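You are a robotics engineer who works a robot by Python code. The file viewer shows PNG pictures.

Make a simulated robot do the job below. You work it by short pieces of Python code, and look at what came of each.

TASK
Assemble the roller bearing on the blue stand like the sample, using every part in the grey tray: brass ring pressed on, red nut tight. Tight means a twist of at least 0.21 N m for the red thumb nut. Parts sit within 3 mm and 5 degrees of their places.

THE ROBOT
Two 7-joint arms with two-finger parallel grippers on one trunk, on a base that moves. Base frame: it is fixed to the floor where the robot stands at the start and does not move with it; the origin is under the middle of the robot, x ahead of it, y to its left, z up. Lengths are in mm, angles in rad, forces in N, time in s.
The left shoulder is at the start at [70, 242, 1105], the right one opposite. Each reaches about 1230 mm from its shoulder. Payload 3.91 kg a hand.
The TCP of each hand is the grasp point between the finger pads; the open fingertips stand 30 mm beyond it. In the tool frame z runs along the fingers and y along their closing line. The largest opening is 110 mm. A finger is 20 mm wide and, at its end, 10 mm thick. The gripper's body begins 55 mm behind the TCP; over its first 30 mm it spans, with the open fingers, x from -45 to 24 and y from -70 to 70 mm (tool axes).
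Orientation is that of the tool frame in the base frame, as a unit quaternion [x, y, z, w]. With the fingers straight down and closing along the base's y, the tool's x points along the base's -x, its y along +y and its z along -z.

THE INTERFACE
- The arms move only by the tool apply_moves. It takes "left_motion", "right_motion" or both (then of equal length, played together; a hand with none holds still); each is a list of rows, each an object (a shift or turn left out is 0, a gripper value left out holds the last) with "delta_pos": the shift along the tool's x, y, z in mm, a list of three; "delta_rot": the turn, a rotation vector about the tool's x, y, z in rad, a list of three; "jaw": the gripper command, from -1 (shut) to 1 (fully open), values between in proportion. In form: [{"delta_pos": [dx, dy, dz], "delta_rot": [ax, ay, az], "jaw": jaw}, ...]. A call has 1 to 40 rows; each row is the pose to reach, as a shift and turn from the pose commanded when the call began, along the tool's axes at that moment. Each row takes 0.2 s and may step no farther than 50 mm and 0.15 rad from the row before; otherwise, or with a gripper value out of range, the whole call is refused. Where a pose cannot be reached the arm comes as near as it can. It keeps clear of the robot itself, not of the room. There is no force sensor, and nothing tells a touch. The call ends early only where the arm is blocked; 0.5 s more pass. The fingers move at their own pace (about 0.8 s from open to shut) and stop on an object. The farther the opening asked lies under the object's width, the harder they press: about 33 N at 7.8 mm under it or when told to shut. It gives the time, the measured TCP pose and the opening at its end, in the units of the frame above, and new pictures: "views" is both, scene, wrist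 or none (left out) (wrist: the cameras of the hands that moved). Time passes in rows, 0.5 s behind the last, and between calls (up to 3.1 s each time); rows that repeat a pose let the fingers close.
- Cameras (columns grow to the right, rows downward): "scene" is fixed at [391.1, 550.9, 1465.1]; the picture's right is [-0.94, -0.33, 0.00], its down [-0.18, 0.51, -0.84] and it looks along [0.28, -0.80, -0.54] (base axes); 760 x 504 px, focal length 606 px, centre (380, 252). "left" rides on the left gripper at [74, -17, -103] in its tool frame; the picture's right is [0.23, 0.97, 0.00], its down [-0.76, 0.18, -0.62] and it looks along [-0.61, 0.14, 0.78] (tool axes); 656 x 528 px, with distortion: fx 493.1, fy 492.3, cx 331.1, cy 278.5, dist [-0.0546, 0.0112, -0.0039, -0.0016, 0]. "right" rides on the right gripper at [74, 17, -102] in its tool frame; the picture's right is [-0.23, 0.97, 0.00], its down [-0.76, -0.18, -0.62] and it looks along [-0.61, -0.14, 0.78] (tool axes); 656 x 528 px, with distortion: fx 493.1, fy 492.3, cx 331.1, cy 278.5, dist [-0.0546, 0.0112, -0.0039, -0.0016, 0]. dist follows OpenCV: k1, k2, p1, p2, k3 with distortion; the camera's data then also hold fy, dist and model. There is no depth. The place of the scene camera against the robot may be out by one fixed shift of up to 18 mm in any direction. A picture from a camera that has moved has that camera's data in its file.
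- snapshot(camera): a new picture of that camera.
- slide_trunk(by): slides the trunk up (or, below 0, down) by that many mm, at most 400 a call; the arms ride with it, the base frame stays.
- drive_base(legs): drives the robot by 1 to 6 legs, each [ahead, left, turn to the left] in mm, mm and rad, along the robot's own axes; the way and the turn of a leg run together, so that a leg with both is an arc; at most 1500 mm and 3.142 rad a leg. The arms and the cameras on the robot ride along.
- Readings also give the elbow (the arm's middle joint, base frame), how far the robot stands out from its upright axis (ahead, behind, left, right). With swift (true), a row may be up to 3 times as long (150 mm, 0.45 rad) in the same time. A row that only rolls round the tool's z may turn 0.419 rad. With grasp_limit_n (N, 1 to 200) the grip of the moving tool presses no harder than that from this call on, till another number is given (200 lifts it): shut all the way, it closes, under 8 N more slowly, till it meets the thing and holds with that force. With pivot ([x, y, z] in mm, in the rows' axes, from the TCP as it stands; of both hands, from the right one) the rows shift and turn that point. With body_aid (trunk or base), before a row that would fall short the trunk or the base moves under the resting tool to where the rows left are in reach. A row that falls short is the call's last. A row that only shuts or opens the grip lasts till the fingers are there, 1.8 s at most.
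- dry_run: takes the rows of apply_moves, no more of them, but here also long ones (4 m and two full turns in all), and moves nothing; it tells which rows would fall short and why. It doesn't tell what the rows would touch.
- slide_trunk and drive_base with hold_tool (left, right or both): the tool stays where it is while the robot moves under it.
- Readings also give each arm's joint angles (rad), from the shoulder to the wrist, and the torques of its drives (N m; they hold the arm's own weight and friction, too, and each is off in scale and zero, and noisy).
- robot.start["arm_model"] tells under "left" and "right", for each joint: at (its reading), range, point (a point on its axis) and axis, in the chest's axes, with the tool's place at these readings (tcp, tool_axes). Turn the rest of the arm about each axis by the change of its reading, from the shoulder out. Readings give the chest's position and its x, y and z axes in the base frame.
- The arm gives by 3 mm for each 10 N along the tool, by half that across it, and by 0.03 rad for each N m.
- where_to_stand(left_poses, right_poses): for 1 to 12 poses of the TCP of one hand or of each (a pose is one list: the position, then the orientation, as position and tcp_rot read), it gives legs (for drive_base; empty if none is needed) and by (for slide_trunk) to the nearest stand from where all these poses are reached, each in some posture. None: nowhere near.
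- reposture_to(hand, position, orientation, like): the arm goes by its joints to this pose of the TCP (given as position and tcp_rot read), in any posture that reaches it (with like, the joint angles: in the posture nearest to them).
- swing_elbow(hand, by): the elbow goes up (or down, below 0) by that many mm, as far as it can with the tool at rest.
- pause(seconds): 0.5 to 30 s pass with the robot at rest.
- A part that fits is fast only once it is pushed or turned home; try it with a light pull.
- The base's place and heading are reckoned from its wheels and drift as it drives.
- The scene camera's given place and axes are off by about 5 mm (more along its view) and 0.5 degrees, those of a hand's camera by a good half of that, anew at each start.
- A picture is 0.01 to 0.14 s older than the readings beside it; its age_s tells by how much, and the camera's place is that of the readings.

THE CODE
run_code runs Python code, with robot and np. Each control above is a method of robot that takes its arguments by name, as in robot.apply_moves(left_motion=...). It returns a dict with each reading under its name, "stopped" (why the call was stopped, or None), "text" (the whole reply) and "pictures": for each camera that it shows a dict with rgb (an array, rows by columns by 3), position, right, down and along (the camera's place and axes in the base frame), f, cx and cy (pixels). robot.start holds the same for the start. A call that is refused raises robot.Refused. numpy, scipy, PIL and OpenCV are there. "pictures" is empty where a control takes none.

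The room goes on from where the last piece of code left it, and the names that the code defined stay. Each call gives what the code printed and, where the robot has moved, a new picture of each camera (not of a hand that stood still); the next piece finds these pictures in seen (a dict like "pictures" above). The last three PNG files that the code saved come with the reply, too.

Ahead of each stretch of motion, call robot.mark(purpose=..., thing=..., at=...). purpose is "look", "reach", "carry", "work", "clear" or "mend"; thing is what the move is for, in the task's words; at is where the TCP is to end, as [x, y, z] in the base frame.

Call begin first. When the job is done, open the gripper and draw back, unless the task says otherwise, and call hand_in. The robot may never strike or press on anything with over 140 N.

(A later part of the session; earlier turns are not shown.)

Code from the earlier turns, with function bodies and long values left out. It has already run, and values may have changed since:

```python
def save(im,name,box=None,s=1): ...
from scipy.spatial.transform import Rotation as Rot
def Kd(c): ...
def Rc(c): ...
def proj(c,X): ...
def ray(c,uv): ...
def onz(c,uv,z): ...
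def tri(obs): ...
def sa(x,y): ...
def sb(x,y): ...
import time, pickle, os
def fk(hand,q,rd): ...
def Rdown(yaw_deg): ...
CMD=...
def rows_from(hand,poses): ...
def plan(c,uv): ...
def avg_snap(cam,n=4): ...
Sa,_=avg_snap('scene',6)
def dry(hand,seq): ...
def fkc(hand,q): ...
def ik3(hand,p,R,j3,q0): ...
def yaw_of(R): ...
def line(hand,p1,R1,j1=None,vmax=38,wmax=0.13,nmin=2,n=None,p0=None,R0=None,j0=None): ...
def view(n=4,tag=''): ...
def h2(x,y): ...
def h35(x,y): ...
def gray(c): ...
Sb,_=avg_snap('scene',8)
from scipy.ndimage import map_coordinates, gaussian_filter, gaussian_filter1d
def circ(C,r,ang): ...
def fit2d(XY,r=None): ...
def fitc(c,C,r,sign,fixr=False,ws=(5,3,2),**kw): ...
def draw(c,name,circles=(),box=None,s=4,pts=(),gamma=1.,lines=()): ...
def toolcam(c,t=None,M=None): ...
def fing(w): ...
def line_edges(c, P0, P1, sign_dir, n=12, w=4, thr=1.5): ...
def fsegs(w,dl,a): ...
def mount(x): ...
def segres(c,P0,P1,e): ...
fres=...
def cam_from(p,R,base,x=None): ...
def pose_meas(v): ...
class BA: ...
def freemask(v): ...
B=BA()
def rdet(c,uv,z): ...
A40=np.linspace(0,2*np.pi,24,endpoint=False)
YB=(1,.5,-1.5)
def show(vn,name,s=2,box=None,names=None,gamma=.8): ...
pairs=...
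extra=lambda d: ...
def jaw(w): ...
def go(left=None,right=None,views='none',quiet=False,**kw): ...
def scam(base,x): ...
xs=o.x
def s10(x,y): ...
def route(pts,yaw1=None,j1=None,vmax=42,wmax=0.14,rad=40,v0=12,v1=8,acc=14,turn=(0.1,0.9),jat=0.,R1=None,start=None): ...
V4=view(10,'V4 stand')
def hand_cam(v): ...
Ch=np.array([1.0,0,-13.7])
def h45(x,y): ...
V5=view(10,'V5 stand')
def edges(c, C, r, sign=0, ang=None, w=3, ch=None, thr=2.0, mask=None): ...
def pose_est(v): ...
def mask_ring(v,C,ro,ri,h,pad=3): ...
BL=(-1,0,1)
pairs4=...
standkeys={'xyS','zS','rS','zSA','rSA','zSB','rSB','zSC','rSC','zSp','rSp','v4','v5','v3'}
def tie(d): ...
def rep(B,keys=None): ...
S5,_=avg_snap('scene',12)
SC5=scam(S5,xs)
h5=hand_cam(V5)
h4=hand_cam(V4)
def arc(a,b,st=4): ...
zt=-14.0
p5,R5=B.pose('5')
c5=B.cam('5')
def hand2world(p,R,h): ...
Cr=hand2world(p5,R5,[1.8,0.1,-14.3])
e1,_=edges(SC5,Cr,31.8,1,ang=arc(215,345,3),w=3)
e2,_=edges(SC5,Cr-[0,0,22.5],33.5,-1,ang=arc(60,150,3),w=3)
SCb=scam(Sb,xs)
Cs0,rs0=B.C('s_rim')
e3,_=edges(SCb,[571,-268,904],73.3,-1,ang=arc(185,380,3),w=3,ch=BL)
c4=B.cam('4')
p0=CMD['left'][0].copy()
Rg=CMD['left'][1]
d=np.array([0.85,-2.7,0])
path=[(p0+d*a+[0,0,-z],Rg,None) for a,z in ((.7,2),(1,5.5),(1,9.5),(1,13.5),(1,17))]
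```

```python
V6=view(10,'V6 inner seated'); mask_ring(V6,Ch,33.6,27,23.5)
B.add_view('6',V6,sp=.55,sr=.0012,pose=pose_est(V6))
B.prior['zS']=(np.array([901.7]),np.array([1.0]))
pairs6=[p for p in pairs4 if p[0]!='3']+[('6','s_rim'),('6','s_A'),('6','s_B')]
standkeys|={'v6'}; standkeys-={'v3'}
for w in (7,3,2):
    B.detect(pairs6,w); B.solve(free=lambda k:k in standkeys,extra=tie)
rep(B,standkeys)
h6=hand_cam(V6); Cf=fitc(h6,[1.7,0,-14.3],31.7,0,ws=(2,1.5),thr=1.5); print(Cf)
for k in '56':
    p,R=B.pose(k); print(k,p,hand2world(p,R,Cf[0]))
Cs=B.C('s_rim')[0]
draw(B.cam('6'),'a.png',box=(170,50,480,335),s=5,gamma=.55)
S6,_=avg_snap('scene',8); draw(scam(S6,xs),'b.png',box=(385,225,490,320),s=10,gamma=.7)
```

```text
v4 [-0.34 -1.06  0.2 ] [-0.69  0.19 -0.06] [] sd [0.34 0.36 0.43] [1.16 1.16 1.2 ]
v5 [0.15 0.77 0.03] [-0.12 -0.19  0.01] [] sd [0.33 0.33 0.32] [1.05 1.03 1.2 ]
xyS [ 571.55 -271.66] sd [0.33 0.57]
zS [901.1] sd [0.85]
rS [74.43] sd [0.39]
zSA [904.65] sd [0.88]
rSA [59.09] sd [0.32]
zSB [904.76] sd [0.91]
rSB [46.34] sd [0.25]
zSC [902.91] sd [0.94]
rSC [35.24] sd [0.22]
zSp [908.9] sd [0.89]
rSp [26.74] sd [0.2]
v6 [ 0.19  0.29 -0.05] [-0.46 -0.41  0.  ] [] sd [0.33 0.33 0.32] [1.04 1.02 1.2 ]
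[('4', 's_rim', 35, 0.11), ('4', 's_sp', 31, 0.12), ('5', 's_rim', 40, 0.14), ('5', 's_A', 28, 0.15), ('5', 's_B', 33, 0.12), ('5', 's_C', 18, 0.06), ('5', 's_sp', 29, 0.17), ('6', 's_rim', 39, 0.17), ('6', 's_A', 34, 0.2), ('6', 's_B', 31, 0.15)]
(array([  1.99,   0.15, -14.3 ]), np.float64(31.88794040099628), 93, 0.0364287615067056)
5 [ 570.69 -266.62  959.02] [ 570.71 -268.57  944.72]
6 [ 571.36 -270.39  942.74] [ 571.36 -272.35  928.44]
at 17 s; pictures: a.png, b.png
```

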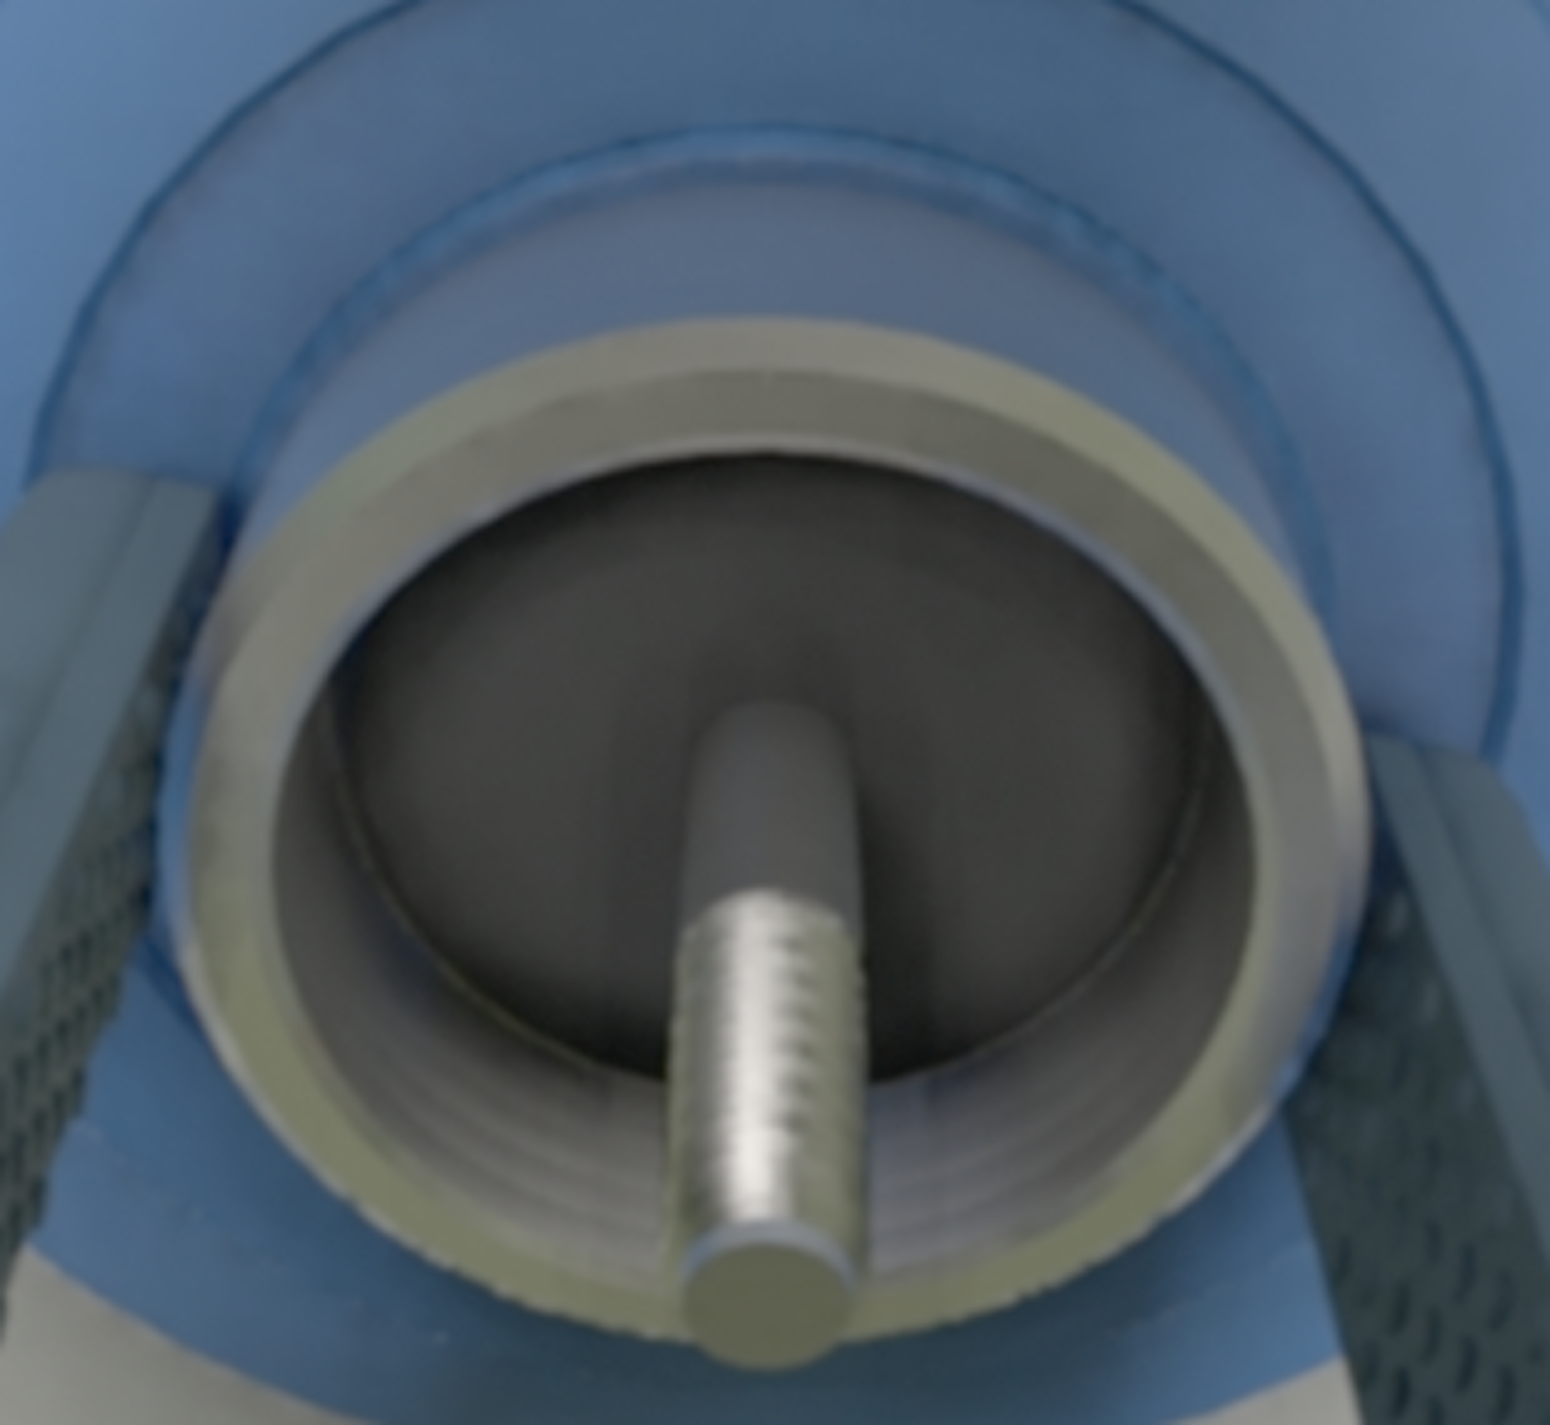

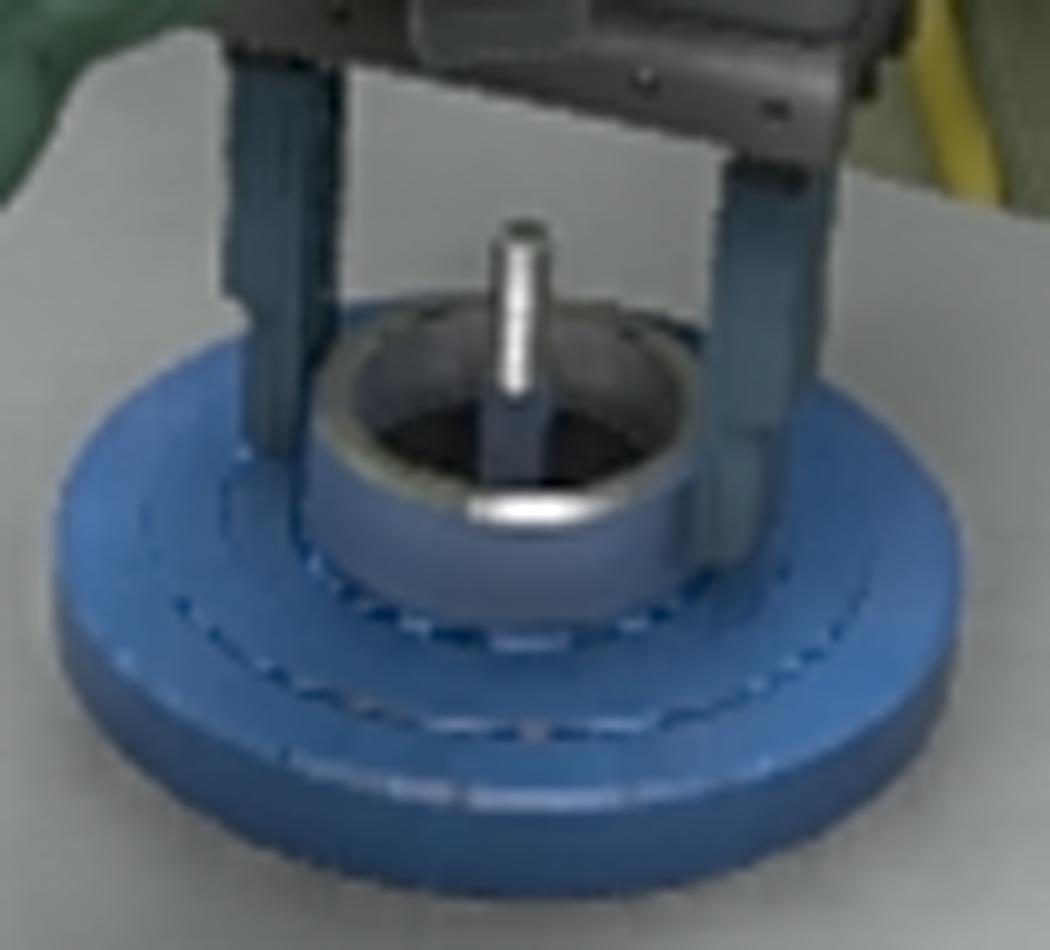

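```python
SCb=scam(S6,xs); SCa=scam(Sa,xs)
Cc=onz(SCa,sa(552,182),887)[0]; print(Cc)
c0=B.cam('0'); c1=B.cam('1')
print('tray',onz(SCa,[sa(560,58),sa(1345,338)],889),onz(c0,h35(872,825),889))
draw(SCa,'a.png',[(Cc,46),(Cc,37)],box=(175,275,260,340),s=16,gamma=.7)
draw(c1,'b.png',[(Cc,46),(Cc,37)],box=(140,305,260,360),s=12,gamma=.7)
draw(c0,'c.png',[(Cc,46),(Cc,37)],box=(0,20,90,130),s=9,gamma=.7)
```

```text
[871.44 -86.34 887.  ]
tray [[ 919.21 -169.33  889.  ]
 [ 513.66 -105.18  889.  ]] [[971.24 137.33 889.  ]]
at 17 s; pictures: a.png, b.png, c.png
```

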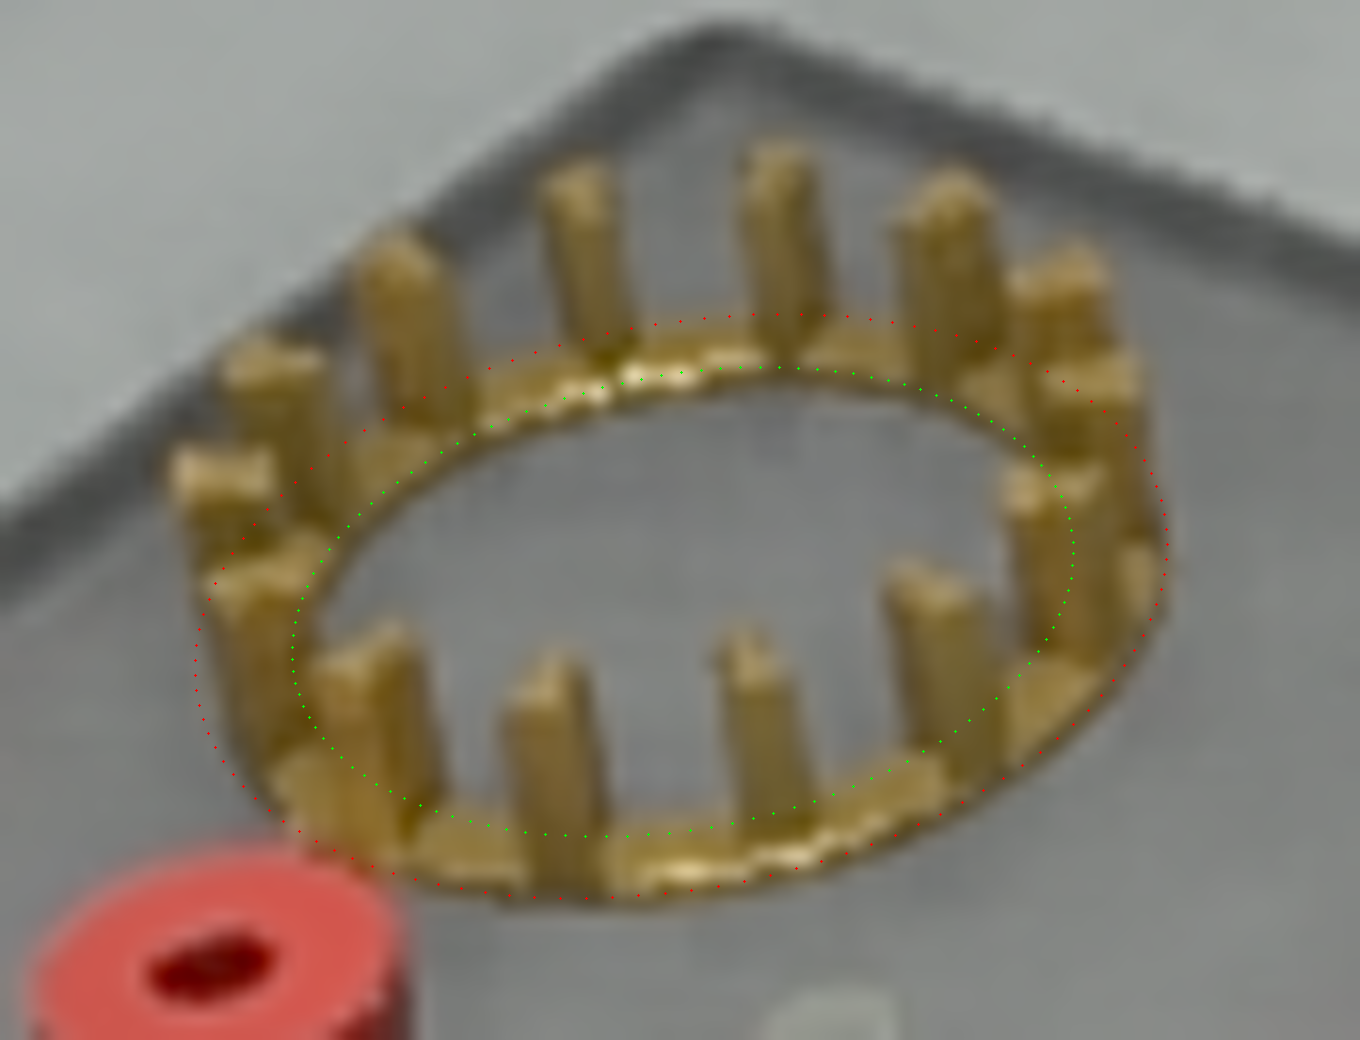

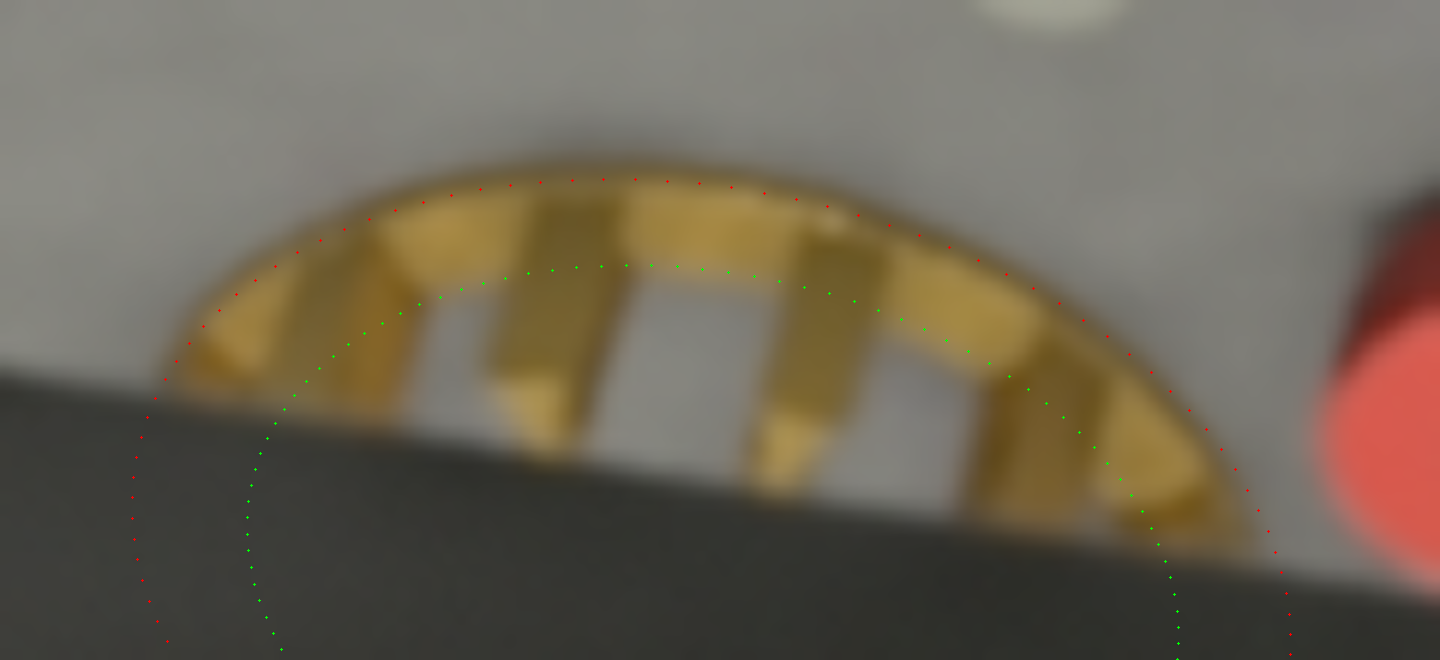

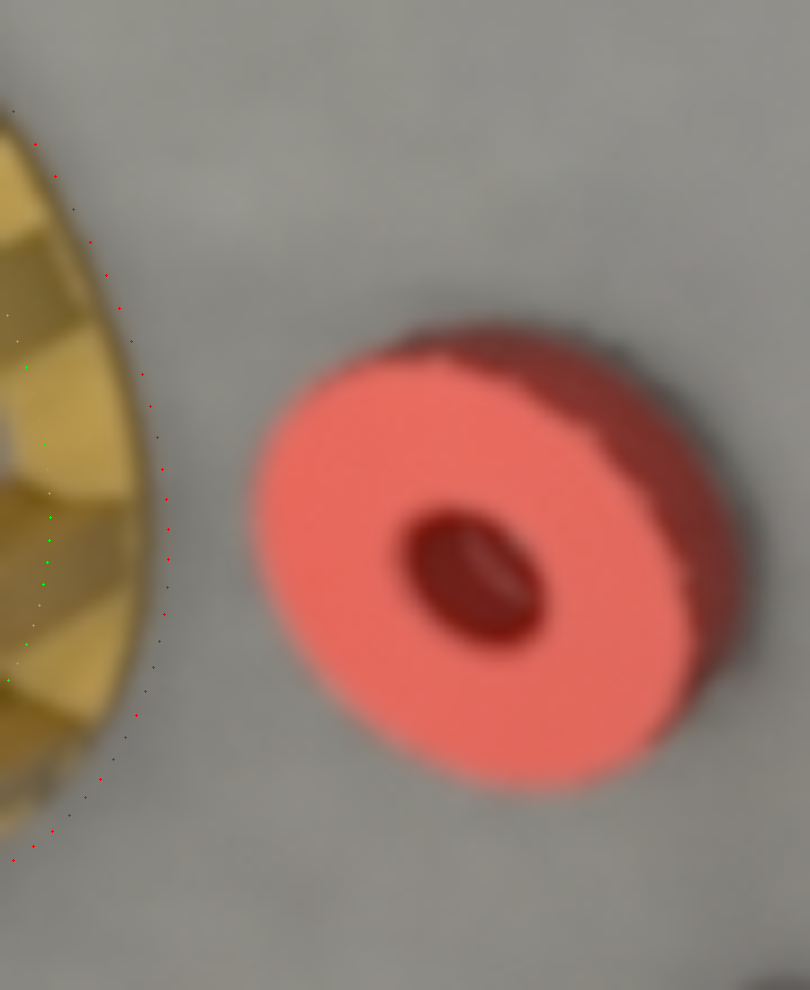

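```python
pp=np.array([(580,185),(780,165),(950,195),(1060,275),(1090,378),(1050,485),(930,585),(745,655),(545,685),(365,650),(255,583),(222,472),(272,362),(398,255)])
X=onz(SCa,(pp+.5)/16-.5+[175,275],906); x,_=fit2d(X[:,:2]); a=np.arctan2(X[:,1]-x[1],X[:,0]-x[0]); ph=np.degrees(np.angle(np.exp(14j*a).mean()))/14
print(x,ph,[round(ph+k*360/14-90,1) for k in range(-1,4)])
yawc=ph+360/14*round((30-ph)/(360/14))-90; print('yaw',yawc)
p0=CMD['left'][0].copy(); Rg=CMD['left'][1]
robot.mark(purpose='clear',thing='inner ring',at=[p0[0],p0[1],1005])
op=[(p0,Rg,jaw(84))]
path=route([[p0[0],p0[1],1020],[871,-87,1010],[871,-87,985]],yaw1=yawc,j1=1.,jat=30,turn=(.3,.95),vmax=45)
print(len(path),dry('left',op+path)); print(np.array([p[0] for p in path]).round(0))
```

```text
[873.49 -89.52  41.37] 4.977197963829475 [np.float64(-110.7), np.float64(-85.0), np.float64(-59.3), np.float64(-33.6), np.float64(-7.9)]
yaw -59.30851632188481
13 every row is in reach
[[ 572. -270.  953.]
 [ 572. -270.  977.]
 [ 585. -263. 1009.]
 [ 619. -242. 1018.]
 [ 655. -220. 1017.]
 [ 690. -198. 1016.]
 [ 726. -176. 1015.]
 [ 761. -154. 1014.]
 [ 797. -133. 1012.]
 [ 832. -111. 1011.]
 [ 860.  -94. 1007.]
 [ 871.  -87.  992.]
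 [ 871.  -87.  985.]]
at 17 s; pictures: scene
```

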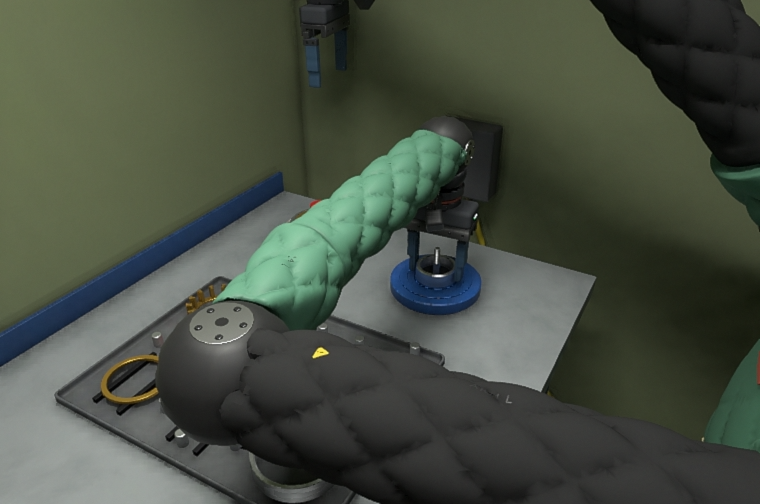

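```python
robot.mark(purpose='clear',thing='inner ring',at=[p0[0],p0[1],1000])
r=go(op+route([[p0[0],p0[1],1000]],j1=1.,jat=20))
V7=view(6,'V7 stand+inner')
robot.mark(purpose='reach',thing='cage',at=[872,-88,922])
r=go(route([[700,-192,1012],[872,-88,985]],yaw1=yawc,vmax=45,rad=100,v0=16))
```

```text
t 18.8 pos [572.5, -270.2, 999.3] err [ 0.05  0.   -0.7 ] rot err mrad [0.1 2.8 3.8] w 109.8 
  q [1.66, 0.04, -1.478, 1.778, 1.669, -1.648, 0.091] tq [46.27, 1.11, 18.82, -0.03, 0.09, 0.0, 0.13] elb [610.3, 226.7, 1158.0]
t 21.5 pos [872.3, -87.3, 984.8] err [ 0.3  0.7 -0.2] rot err mrad [2.  3.5 1.3] w 109.8 
  q [1.648, 0.253, -1.529, 1.353, 1.623, -1.644, 0.07] tq [56.61, 0.49, 18.56, 1.6, -0.04, 0.08, -0.03] elb [603.1, 342.3, 1148.3]
at 21 s; pictures: scene, left
```

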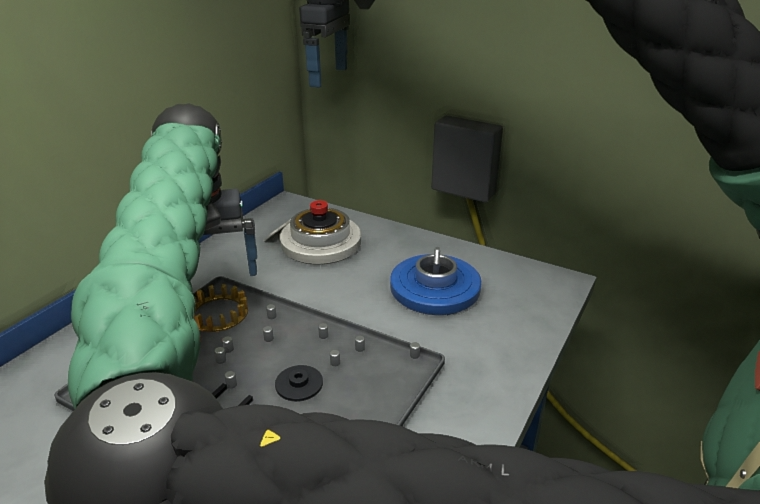

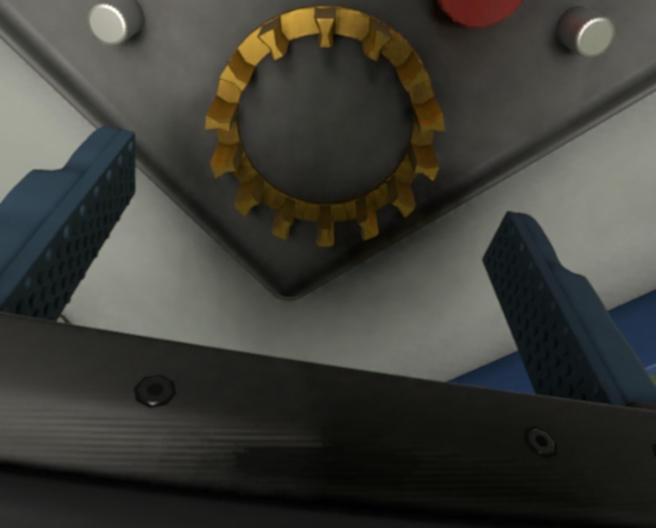

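```python
V8=view(10,'V8 cage'); B.add_view('8',V8,sp=.55,pose=pose_est(V8)); B.add_view('7',V7,sp=.55,pose=pose_est(V7))
c8=B.cam('8')
print(fitc(c8,B.C('rf')[0],6.4,-1),B.C('rf'),fitc(c8,[910,7,902.5],6.4,-1,ws=(8,4,2)))
draw(c8,'a.png',box=(195,0,455,255),s=6,gamma=.7)
draw(B.cam('7'),'b.png',[B.C(k) for k in B.circ if k[:2]=='s_']+[(np.array([571.5,-271.9,928.4]),31.8)],box=(95,0,555,335),s=3.3,gamma=.6)
```

```text
(array([ 791.61, -110.05,  902.55]), np.float64(6.090941973939084), 120, 0.05611689965425759) (array([ 788.29, -107.39,  902.55]), np.float64(6.335198540248909)) (array([909.42,   8.94, 902.5 ]), np.float64(8.971479640006816), 10, 0.10413924945258124)
at 21 s; pictures: a.png, b.png
```

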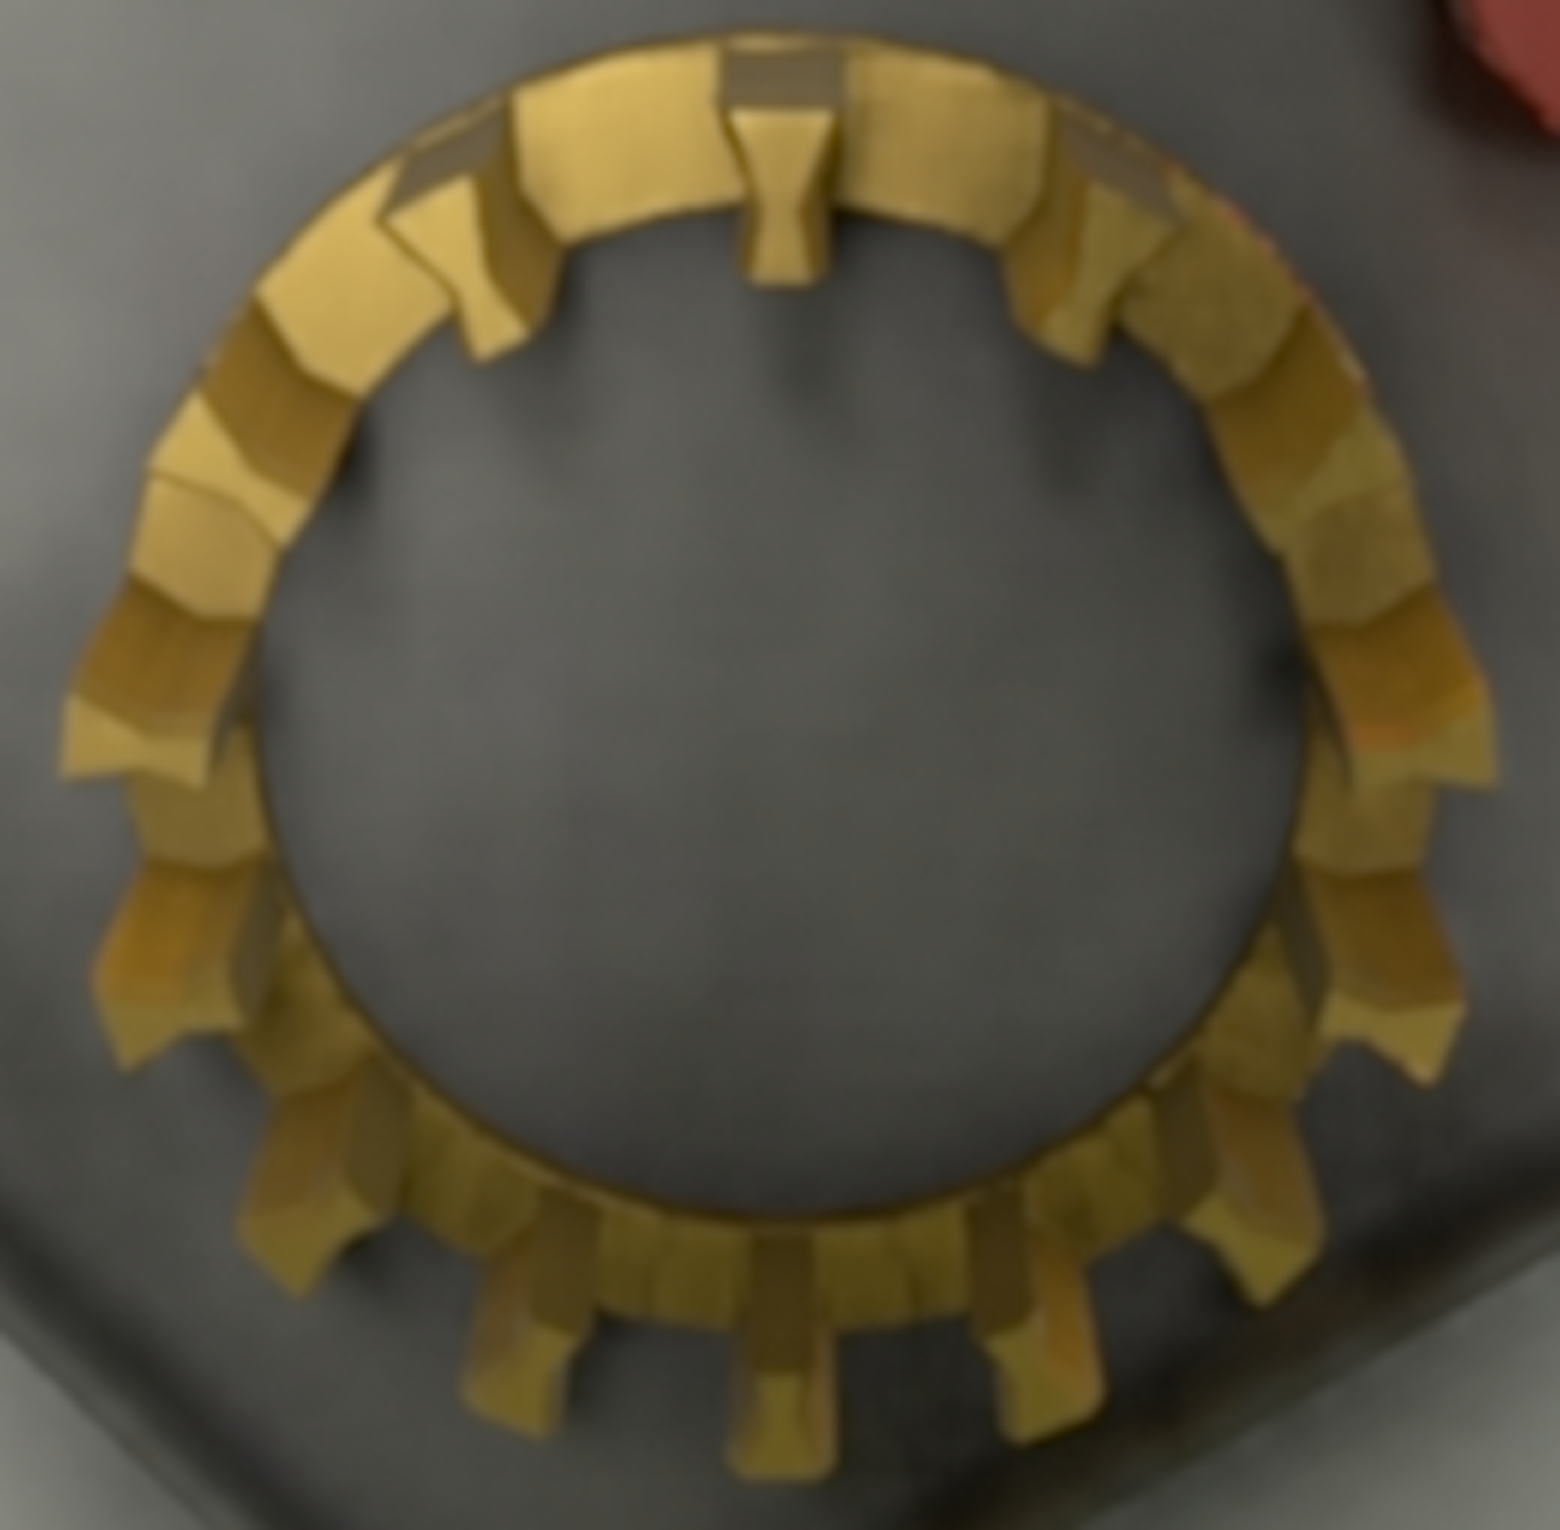

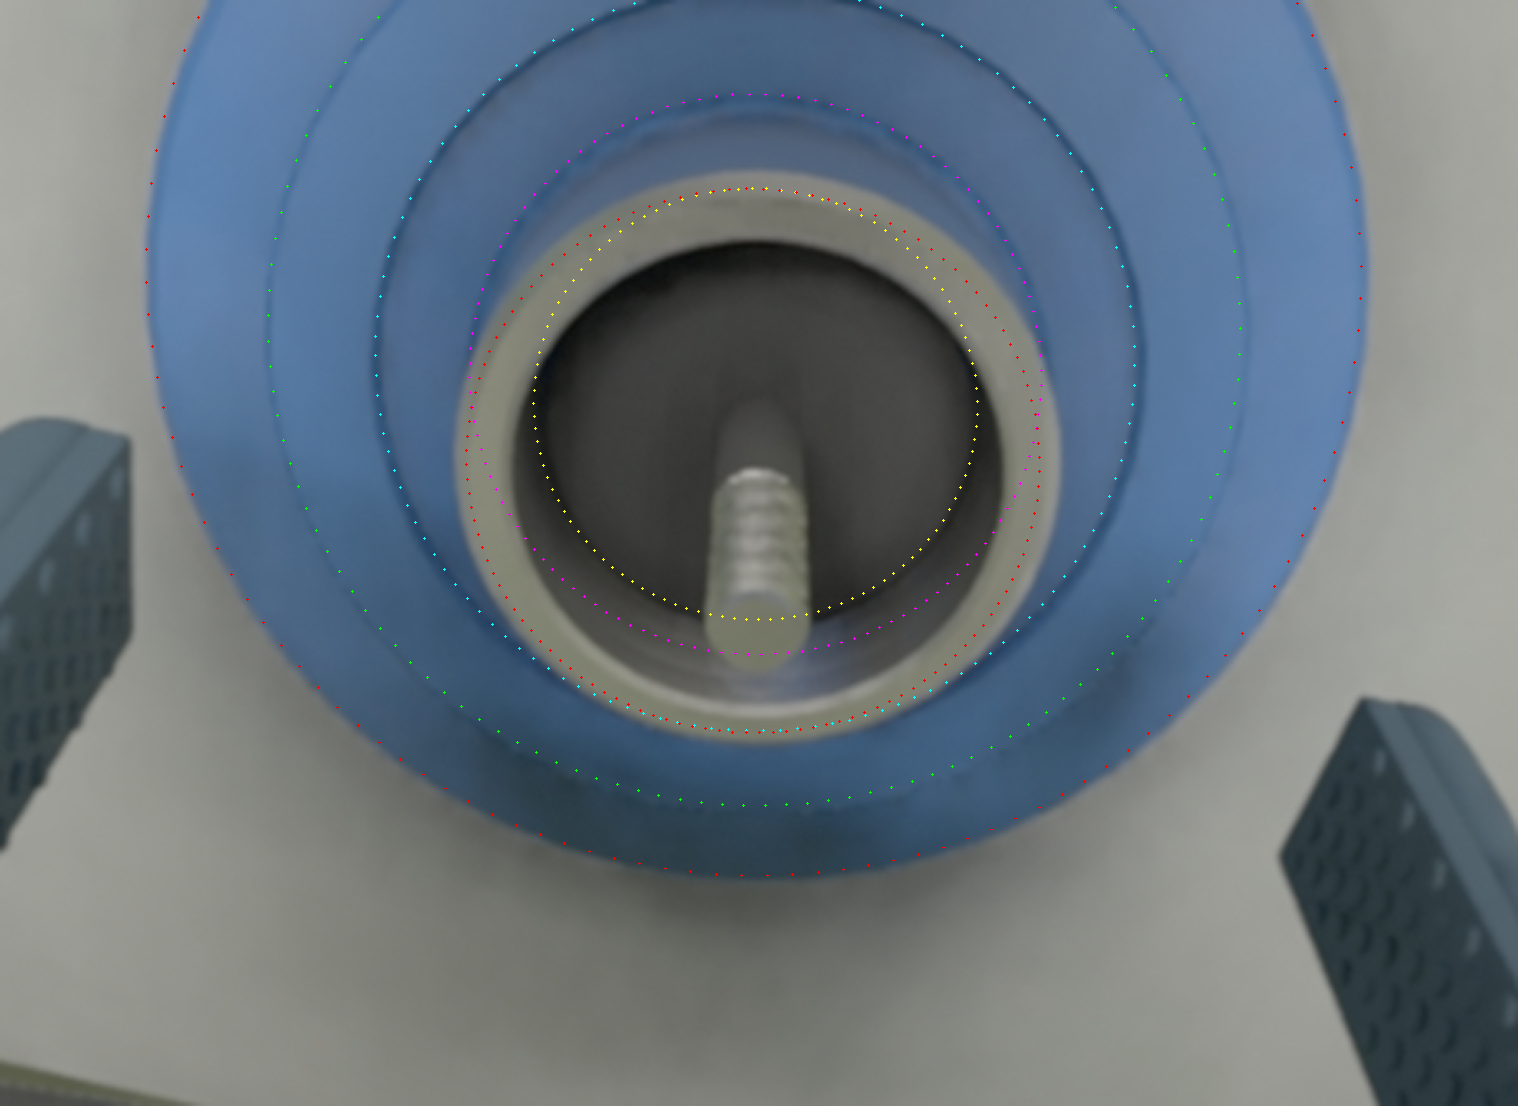

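```python
def z6(p): return (np.array(p,float)+.5)/6-.5+[195,0]
oc=[((731,109),(833,111)),((387,220),(471,176)),((148,470),(200,397)),((63,778),(68,696)),((125,1072),(93,988)),((300,1300),(240,1238)),((545,1442),(463,1402)),((833,1478),(728,1478)),((1105,1402),(1020,1446)),((1323,1243),(1265,1306)),((1466,1003),(1430,1086)),((1490,700),(1499,787))]
for zt in (902,905):
    X=onz(c8,z6(np.array(oc).reshape(-1,2)),zt); x,res=fit2d(X[:,:2]); a=np.arctan2(X[:,1]-x[1],X[:,0]-x[0]).reshape(-1,2)
    m=np.angle(np.exp(1j*a).sum(1)); ph=np.degrees(np.angle(np.exp(14j*m).mean()))/14
    print(zt,x,res,'phase',ph)
    Y=onz(c8,z6([(731,109),(833,111),(762,195),(799,195),(765,225),(798,225),(751,286),(813,286)]),zt)[:,:2]-x[:2]
    u=np.array([np.cos(m[0]),np.sin(m[0])]); print(np.c_[Y@u,Y@[-u[1],u[0]]].tolist())
Y=onz(c8,z6([(720,52),(845,53),(750,1236),(815,1236),(780,1220),(780,205),(780,30),(780,1335)]),886.5)[:,:2]; print(Y)
B.add_circ('c_in','xyC','zCb','rCi',1,init=[874,-89,886.5,35.5],ang=arc(60,200,4),ch=YB)
B.add_circ('c_in2','xyC','zCf','rCi',1,init=[874,-89,884,35.5],ang=arc(-110,20,4),ch=YB)
for k in ('c_in','c_in2'):
    C,r_=B.C(k); print(fitc(c8,C,r_,1,ang=B.circ[k][4]['ang'],ch=YB,ws=(8,3,2)))
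```

```text
902 [876.34 -91.96  46.67] 0.07796291053120896 phase 4.7914124320663
[[46.702266732946924, 2.8698996082258974], [46.64509908577507, -2.8663866008346317], [42.22211768361376, 1.149373365854947], [42.238589852970975, -0.9634935853502715], [40.62389274507929, 0.9850061557218499], [40.638575074103905, -0.9097763629055192], [37.31252675566403, 1.8120610017176189], [37.33999873374189, -1.7880389766899272]]
905 [875.46 -91.    45.91] 0.07681582539832021 phase 4.791440647673573
[[45.93947085522141, 2.823042556460189], [45.88322993037327, -2.8195864756367564], [41.53246779936932, 1.1306127784371591], [41.5486685717712, -0.9477571311736878], [39.9603371018487, 0.968931069682432], [39.97477751013886, -0.8949150989111778], [36.703037187370164, 1.7824863262685808], [36.73005644604119, -1.7588343711777739]]
[[ 841.22  -60.38]
 [ 846.7   -55.19]
 [ 898.28 -118.92]
 [ 901.89 -115.47]
 [ 898.99 -116.31]
 [ 849.74  -64.12]
 [ 843.01  -57.  ]
 [ 906.05 -123.79]]
(array([874.57, -90.18, 886.5 ]), np.float64(36.23008074710557), 26, 0.08763017808452034)
(array([874.77, -90.25, 884.  ]), np.float64(36.86915584731675), 33, 0.1543860494034348)
at 21 s; pictures: none, as the robot has not moved
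```

```python
X=onz(c8,(593,37),902)[0]; print(X)
B.add_circ('rm','xym','zr','rr',-1,init=[X[0],X[1],902,6.4],ang=A40,wt=.8)
B.add_circ('s_I','xyS','zSI','rIo',-1,init=[571.5,-271.9,928.4,31.8],ang=arc(215,345,4),wt=.7)
B.par['xyC']=np.array([874.6,-90.2]); B.par['rCi']=np.array([36.3]); B.par['zCf']=np.array([883.5])
B.par['xyf']=np.array([790.,-108.8]); B.par['zr']=np.array([901.5])
B.prior.pop('zS',None)
allpairs=pairs+[p for p in pairs4 if p[0]!='3']+[('6','s_rim'),('6','s_A'),('6','s_B'),('7','s_rim'),('7','s_A'),('7','s_B'),('7','s_sp',dict(ang=arc(230,320,4),sign=0)),('8','rf'),('8','rm'),('8','c_in'),('8','c_in2'),('8','no',dict(ang=arc(-150,30,8))),('3','oo'),('3','wo')]
allpairs=[p for p in allpairs if p[:2]!=('7','s_sp')]
t0=time.time()
def extra2(d): return np.r_[fres(d['m'])/.6,tie(d)]
B.detect(allpairs,7); B.obs=[o for o in B.obs if o[0] in '78' or o[1]=='rf']; B.solve(free=lambda k:k in('v7','v8','xyf','xym','xyC','rCi','zCf'))
for w in (3,2):
    B.detect(allpairs,w); B.solve(free=lambda k:k not in('zSI',),extra=extra2)
print(time.time()-t0); rep(B)
```

```text
[915.38   3.21 902.  ]
79.8838586807251
m [-0.9   1.84  2.12] [-5.46 -0.44  0.17] [0.63 9.58] sd [0.39 0.17 0.66] [0.73 0.87 0.68]
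v0 [ 0.43 -0.72  0.37] [-0.5  -0.34  0.16] [] sd [0.45 0.45 0.54] [1.1  1.12 1.12]
v1 [0.36 0.44 0.08] [ 0.18 -0.04  0.23] [] sd [0.34 0.34 0.38] [0.73 0.72 0.68]
v2 [ 0.29 -1.12 -0.4 ] [-0.27  0.48 -0.64] [] sd [0.36 0.33 0.4 ] [1.06 1.06 0.86]
xya [634.8  -85.59] sd [0.44 0.55]
zr [900.9] sd [0.95]
rr [6.33] sd [0.03]
xyb [711.13 129.94] sd [0.49 0.4 ]
xyc [773.69 147.04] sd [0.57 0.4 ]
xyd [771.22  40.8 ] sd [0.54 0.39]
xye [769.6  -60.63] sd [0.54 0.52]
xyf [ 791.16 -110.34] sd [0.53 0.57]
xyg [813.09 -20.32] sd [0.61 0.51]
xyh [810.79   3.27] sd [0.6  0.47]
xyi [825.81  80.33] sd [0.6 0.4]
xyj [825.52 107.91] sd [0.6  0.39]
xyk [656.6 -45.3] sd [0.45 0.49]
xyl [696.03 -93.97] sd [0.5  0.58]
xyI [594.81   9.19] sd [0.43 0.43]
zI [905.8] sd [1.]
rIo [31.99] sd [0.1]
rIi [28.21] sd [0.1]
xyO [630.53 125.1 ] sd [0.46 0.36]
zO [906.18] sd [0.98]
rOo [53.98] sd [0.15]
rOi [50.13] sd [0.14]
xyB [891.55  80.94] sd [0.81 0.43]
zB [893.31] sd [1.16]
rBo [44.69] sd [0.14]
rBi [37.38] sd [0.12]
xyN [872.   -11.77] sd [0.88 0.67]
zN [899.44] sd [1.31]
rN [16.16] sd [0.25]
rNi [5.2] sd [0.1]
xyW [686.34   8.84] sd [0.54 0.45]
zW [884.71] sd [1.08]
rW [32.87] sd [0.12]
v3 [-0.56  0.02 -0.24] [-0.16  0.09  0.29] [] sd [0.41 0.31 0.46] [1.19 1.18 1.11]
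v4 [-0.21 -0.57  0.83] [-0.43  0.16 -0.04] [] sd [0.31 0.39 0.42] [1.16 1.16 1.2 ]
v5 [0.25 0.6  0.12] [ 0.33 -0.31  0.01] [] sd [0.29 0.29 0.32] [1.04 1.05 1.2 ]
xyS [ 571.83 -273.39] sd [0.3  0.88]
zS [898.67] sd [1.67]
rS [75.67] sd [0.64]
zSA [902.77] sd [1.66]
rSA [60.09] sd [0.51]
zSB [901.75] sd [1.67]
rSB [47.19] sd [0.4]
zSC [900.01] sd [2.08]
rSC [35.89] sd [0.44]
zSp [906.41] sd [1.65]
rSp [27.18] sd [0.27]
v6 [ 0.31  0.   -0.21] [ 0.04 -0.54  0.  ] [] sd [0.29 0.3  0.4 ] [1.03 1.03 1.2 ]
v8 [-0.32  0.59  0.17] [ 0.18  0.11 -0.26] [] sd [0.47 0.43 0.51] [0.84 0.88 1.16]
v7 [-0.35 -0.03 -0.74] [-0.13 -0.2  -0.  ] [] sd [0.3  0.31 0.35] [1.1  1.07 1.2 ]
xyC [ 8.05e+08 -8.70e+08] sd [0. 0.]
zCb [-3.03e+09] sd [0.]
rCi [5.51e+08] sd [0.]
zCf [-3.04e+09] sd [0.]
xym [916.06   4.33] sd [0.83 0.52]
zSI [928.4] sd [928.4]
[('0', 'ri', 24, 0.11), ('0', 'rj', 24, 0.19), ('0', 'bo', 54, 0.15), ('0', 'bi', 57, 0.19), ('0', 'no', 24, 0.05), ('0', 'ni', 24, 0.08), ('1', 'ra', 19, 0.14), ('1', 'rb', 24, 0.19), ('1', 'rc', 24, 0.19), ('1', 'rd', 24, 0.2), ('1', 're', 24, 0.2), ('1', 'rf', 24, 0.14), ('1', 'rg', 24, 0.25), ('1', 'rh', 24, 0.21), ('1', 'ri', 24, 0.24), ('1', 'rj', 24, 0.13), ('1', 'io', 37, 0.06), ('1', 'ii', 37, 0.08), ('1', 'oo', 30, 0.11), ('1', 'oi', 30, 0.12), ('1', 'bo', 59, 0.25), ('1', 'bi', 60, 0.62), ('1', 'no', 14, 0.04), ('1', 'ni', 22, 0.13), ('1', 'wo', 50, 0.2), ('2', 'ra', 24, 0.09), ('2', 'rk', 24, 0.13), ('2', 'rl', 19, 0.13), ('2', 're', 6, 0.16), ('2', 'rd', 24, 0.14), ('2', 'io', 42, 0.11), ('2', 'oo', 15, 0.13), ('2', 'oi', 15, 0.17), ('2', 'wo', 45, 0.33), ('4', 's_rim', 35, 0.15), ('4', 's_sp', 31, 0.14), ('5', 's_rim', 40, 0.15), ('5', 's_A', 27, 0.1), ('5', 's_B', 33, 0.14), ('5', 's_C', 17, 0.07), ('5', 's_sp', 29, 0.2), ('6', 's_rim',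 39, 0.16), ('6', 's_A', 29, 0.14), ('6', 's_B', 31, 0.16), ('7', 's_rim', 50, 0.12), ('7', 's_A', 54, 0.11), ('7', 's_B', 56, 0.15), ('8', 'rf', 24, 0.45), ('8', 'rm', 24, 0.26), ('8', 'c_in', 26, 0.21), ('8', 'c_in2', 33, 0.3), ('3', 'oo', 12, 0.03), ('3', 'wo', 19, 0.34)]
at 21 s; pictures: none, as the robot has not moved
```

```python
for k in ('c_in','c_in2'): B.circ.pop(k)
for k in ('xyC','zCb','rCi','zCf'): B.par.pop(k)
allpairs=[p for p in allpairs if p[1] not in('c_in','c_in2')]
xm=B.par['m'].copy(); c8=B.cam('8')
X=onz(c8,z6(np.array(oc).reshape(-1,2)),905); xc,_=fit2d(X[:,:2]); print(xc,B.pose('8')[0]-CMD['left'][0])
tgt=np.array([xc[0],xc[1],922]); Rg=Rdown(-59.5)
robot.mark(purpose='reach',thing='cage',at=tgt.tolist())
path=route([[xc[0],xc[1],960],tgt],R1=Rg,j1=jaw(103),vmax=22,v1=6,acc=10)
path+=[(tgt,Rg,None),(tgt,Rg,jaw(80))]
r=go(path)
```

```text
[875.33 -90.69  46.  ] [-0.17  0.89 -0.11]
t 23.3 pos [876.2, -91.0, 922.0] err [ 0.87 -0.31  0.  ] rot err mrad [3.7 2.5 7.4] w 89.9 
  q [1.587, 0.246, -1.56, 1.346, 1.574, -1.588, 0.066] tq [57.35, -0.01, 18.88, 1.63, 0.18, -0.01, -0.01] elb [601.6, 339.5, 1113.7]
at 23 s; pictures: scene, left
```

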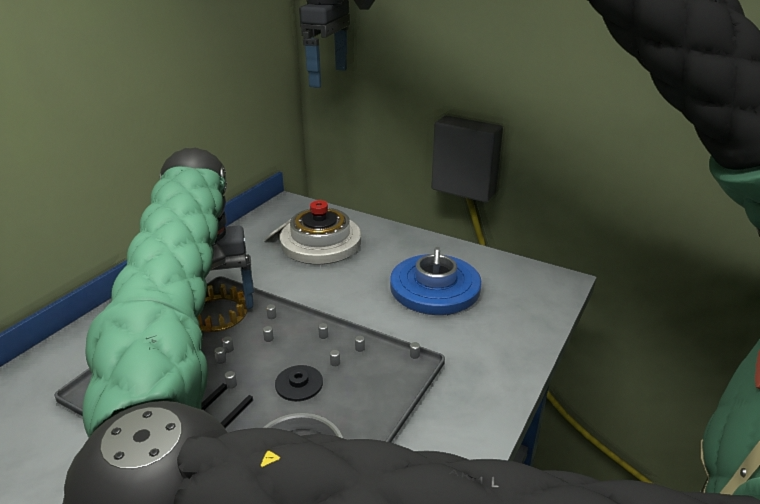

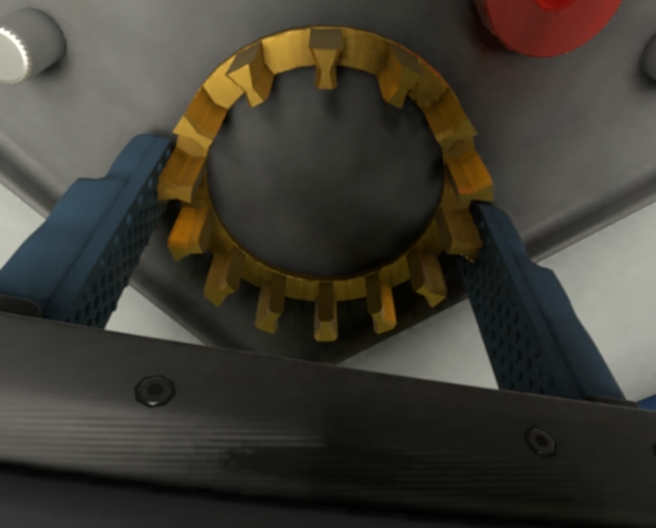

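```python
V9=view(10,'V9 cage gripped'); h9=hand_cam(V9)
PIT=2*np.pi/14
POST=np.array([[45.7,-2.8],[45.7,2.8],[41.4,1.04],[39.8,.93],[36.55,1.76],[36.55,-1.76],[39.8,-.93],[41.4,-1.04]])
def post_lines(C,ph,k=1.):
    L=[]
    for i in range(14):
        a=ph+i*PIT; Rz=np.array([[np.cos(a),-np.sin(a)],[np.sin(a),np.cos(a)]]); Q=(POST*k)@Rz.T+C[:2]
        L.append(np.c_[np.vstack([Q,Q[:1]]),np.full(9,C[2])])
    return L
def cage_samples(idx=range(14),sides=(0,1,3,4,5,7)):
    S=[];N=[];I=[]
    for i in idx:
        a=i*PIT; Rz=np.array([[np.cos(a),-np.sin(a)],[np.sin(a),np.cos(a)]])
        for j in sides:
            p,q=POST[j],POST[(j+1)%8]; t=(q-p)/np.linalg.norm(q-p)
            for u in (.25,.5,.75): S.append(Rz@(p+(q-p)*u)); N.append(Rz@t); I.append(i)
    return np.array(S),np.array(N),np.array(I)
def grads(c,sig=1.):
    if 'gr' not in c:
        im=np.log(c['img']+12); c['gr']=[(gaussian_filter(im[...,k],sig,order=(0,1)),gaussian_filter(im[...,k],sig,order=(1,0))) for k in (0,2)]
    return c['gr']
def cage_score(c,x,S,N,mask=None,per=False):
    # x: cx,cy,cz,phase,(tiltx,tilty)
    Rz=Rot.from_rotvec([x[4],x[5],0] if len(x)>4 else [0,0,0])*Rot.from_rotvec([0,0,x[3]])
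    X=Rz.apply(np.c_[S,np.zeros(len(S))])+x[:3]; p=proj(c,X); t=proj(c,X+.1*Rz.apply(np.c_[N,np.zeros(len(N))]))-p; t/=np.linalg.norm(t,axis=1,keepdims=True)
    v=0
    for gx,gy in grads(c):
        v=v+(map_coordinates(gx,[p[:,1],p[:,0]],order=1)*t[:,1]-map_coordinates(gy,[p[:,1],p[:,0]],order=1)*t[:,0])**2
    v=np.tanh(np.sqrt(v)/.12)
    if mask is not None: v=v*map_coordinates(mask.astype(np.float32),[p[:,1],p[:,0]],order=0)
    return v if per else v.mean()
from scipy.optimize import minimize
def fit_cage(c,x0,free=(0,1,2,3),idx=range(14),mask=None,tries=12,spread=(.7,.7,.7,.02,.005,.005)):
    S,N,I=cage_samples(idx); x0=np.array(x0,float); free=list(free); sc=np.array([1,1,1,.025,.02,.02])[free]; rng=np.random.default_rng(0); best=None
    def un(y): x=x0.copy(); x[free]+=y*sc; return x
    for k in range(tries):
        y0=rng.normal(size=len(free))*np.array(spread)[free]/sc*(k>0)
        o=minimize(lambda y:-cage_score(c,un(y),S,N,mask),y0,method='Nelder-Mead',options=dict(xatol=.01,fatol=1e-4,initial_simplex=np.vstack([y0,y0+.4*np.eye(len(free))])))
        if best is None or o.fun<best.fun: best=o
    return un(best.x),-best.fun
x8,s8=fit_cage(c8,[875.3,-90.7,905,np.radians(4.79)]); print(x8,np.degrees(x8[3]),s8)
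x9,s9=fit_cage(h9,[0,0,-16.5,np.radians(90)]); print(x9,np.degrees(x9[3]),s9)
draw(h9,'a.png',box=(150,15,505,350),s=4.5,gamma=.7,lines=post_lines(x9[:3],x9[3]))
```

```text
[874.72 -90.27 906.43   0.08] 4.682453412516499 0.7620393745820564
[ -1.23   0.21 -15.06   1.57] 89.75993652580907 0.7662059171991998
at 23 s; pictures: a.png
```

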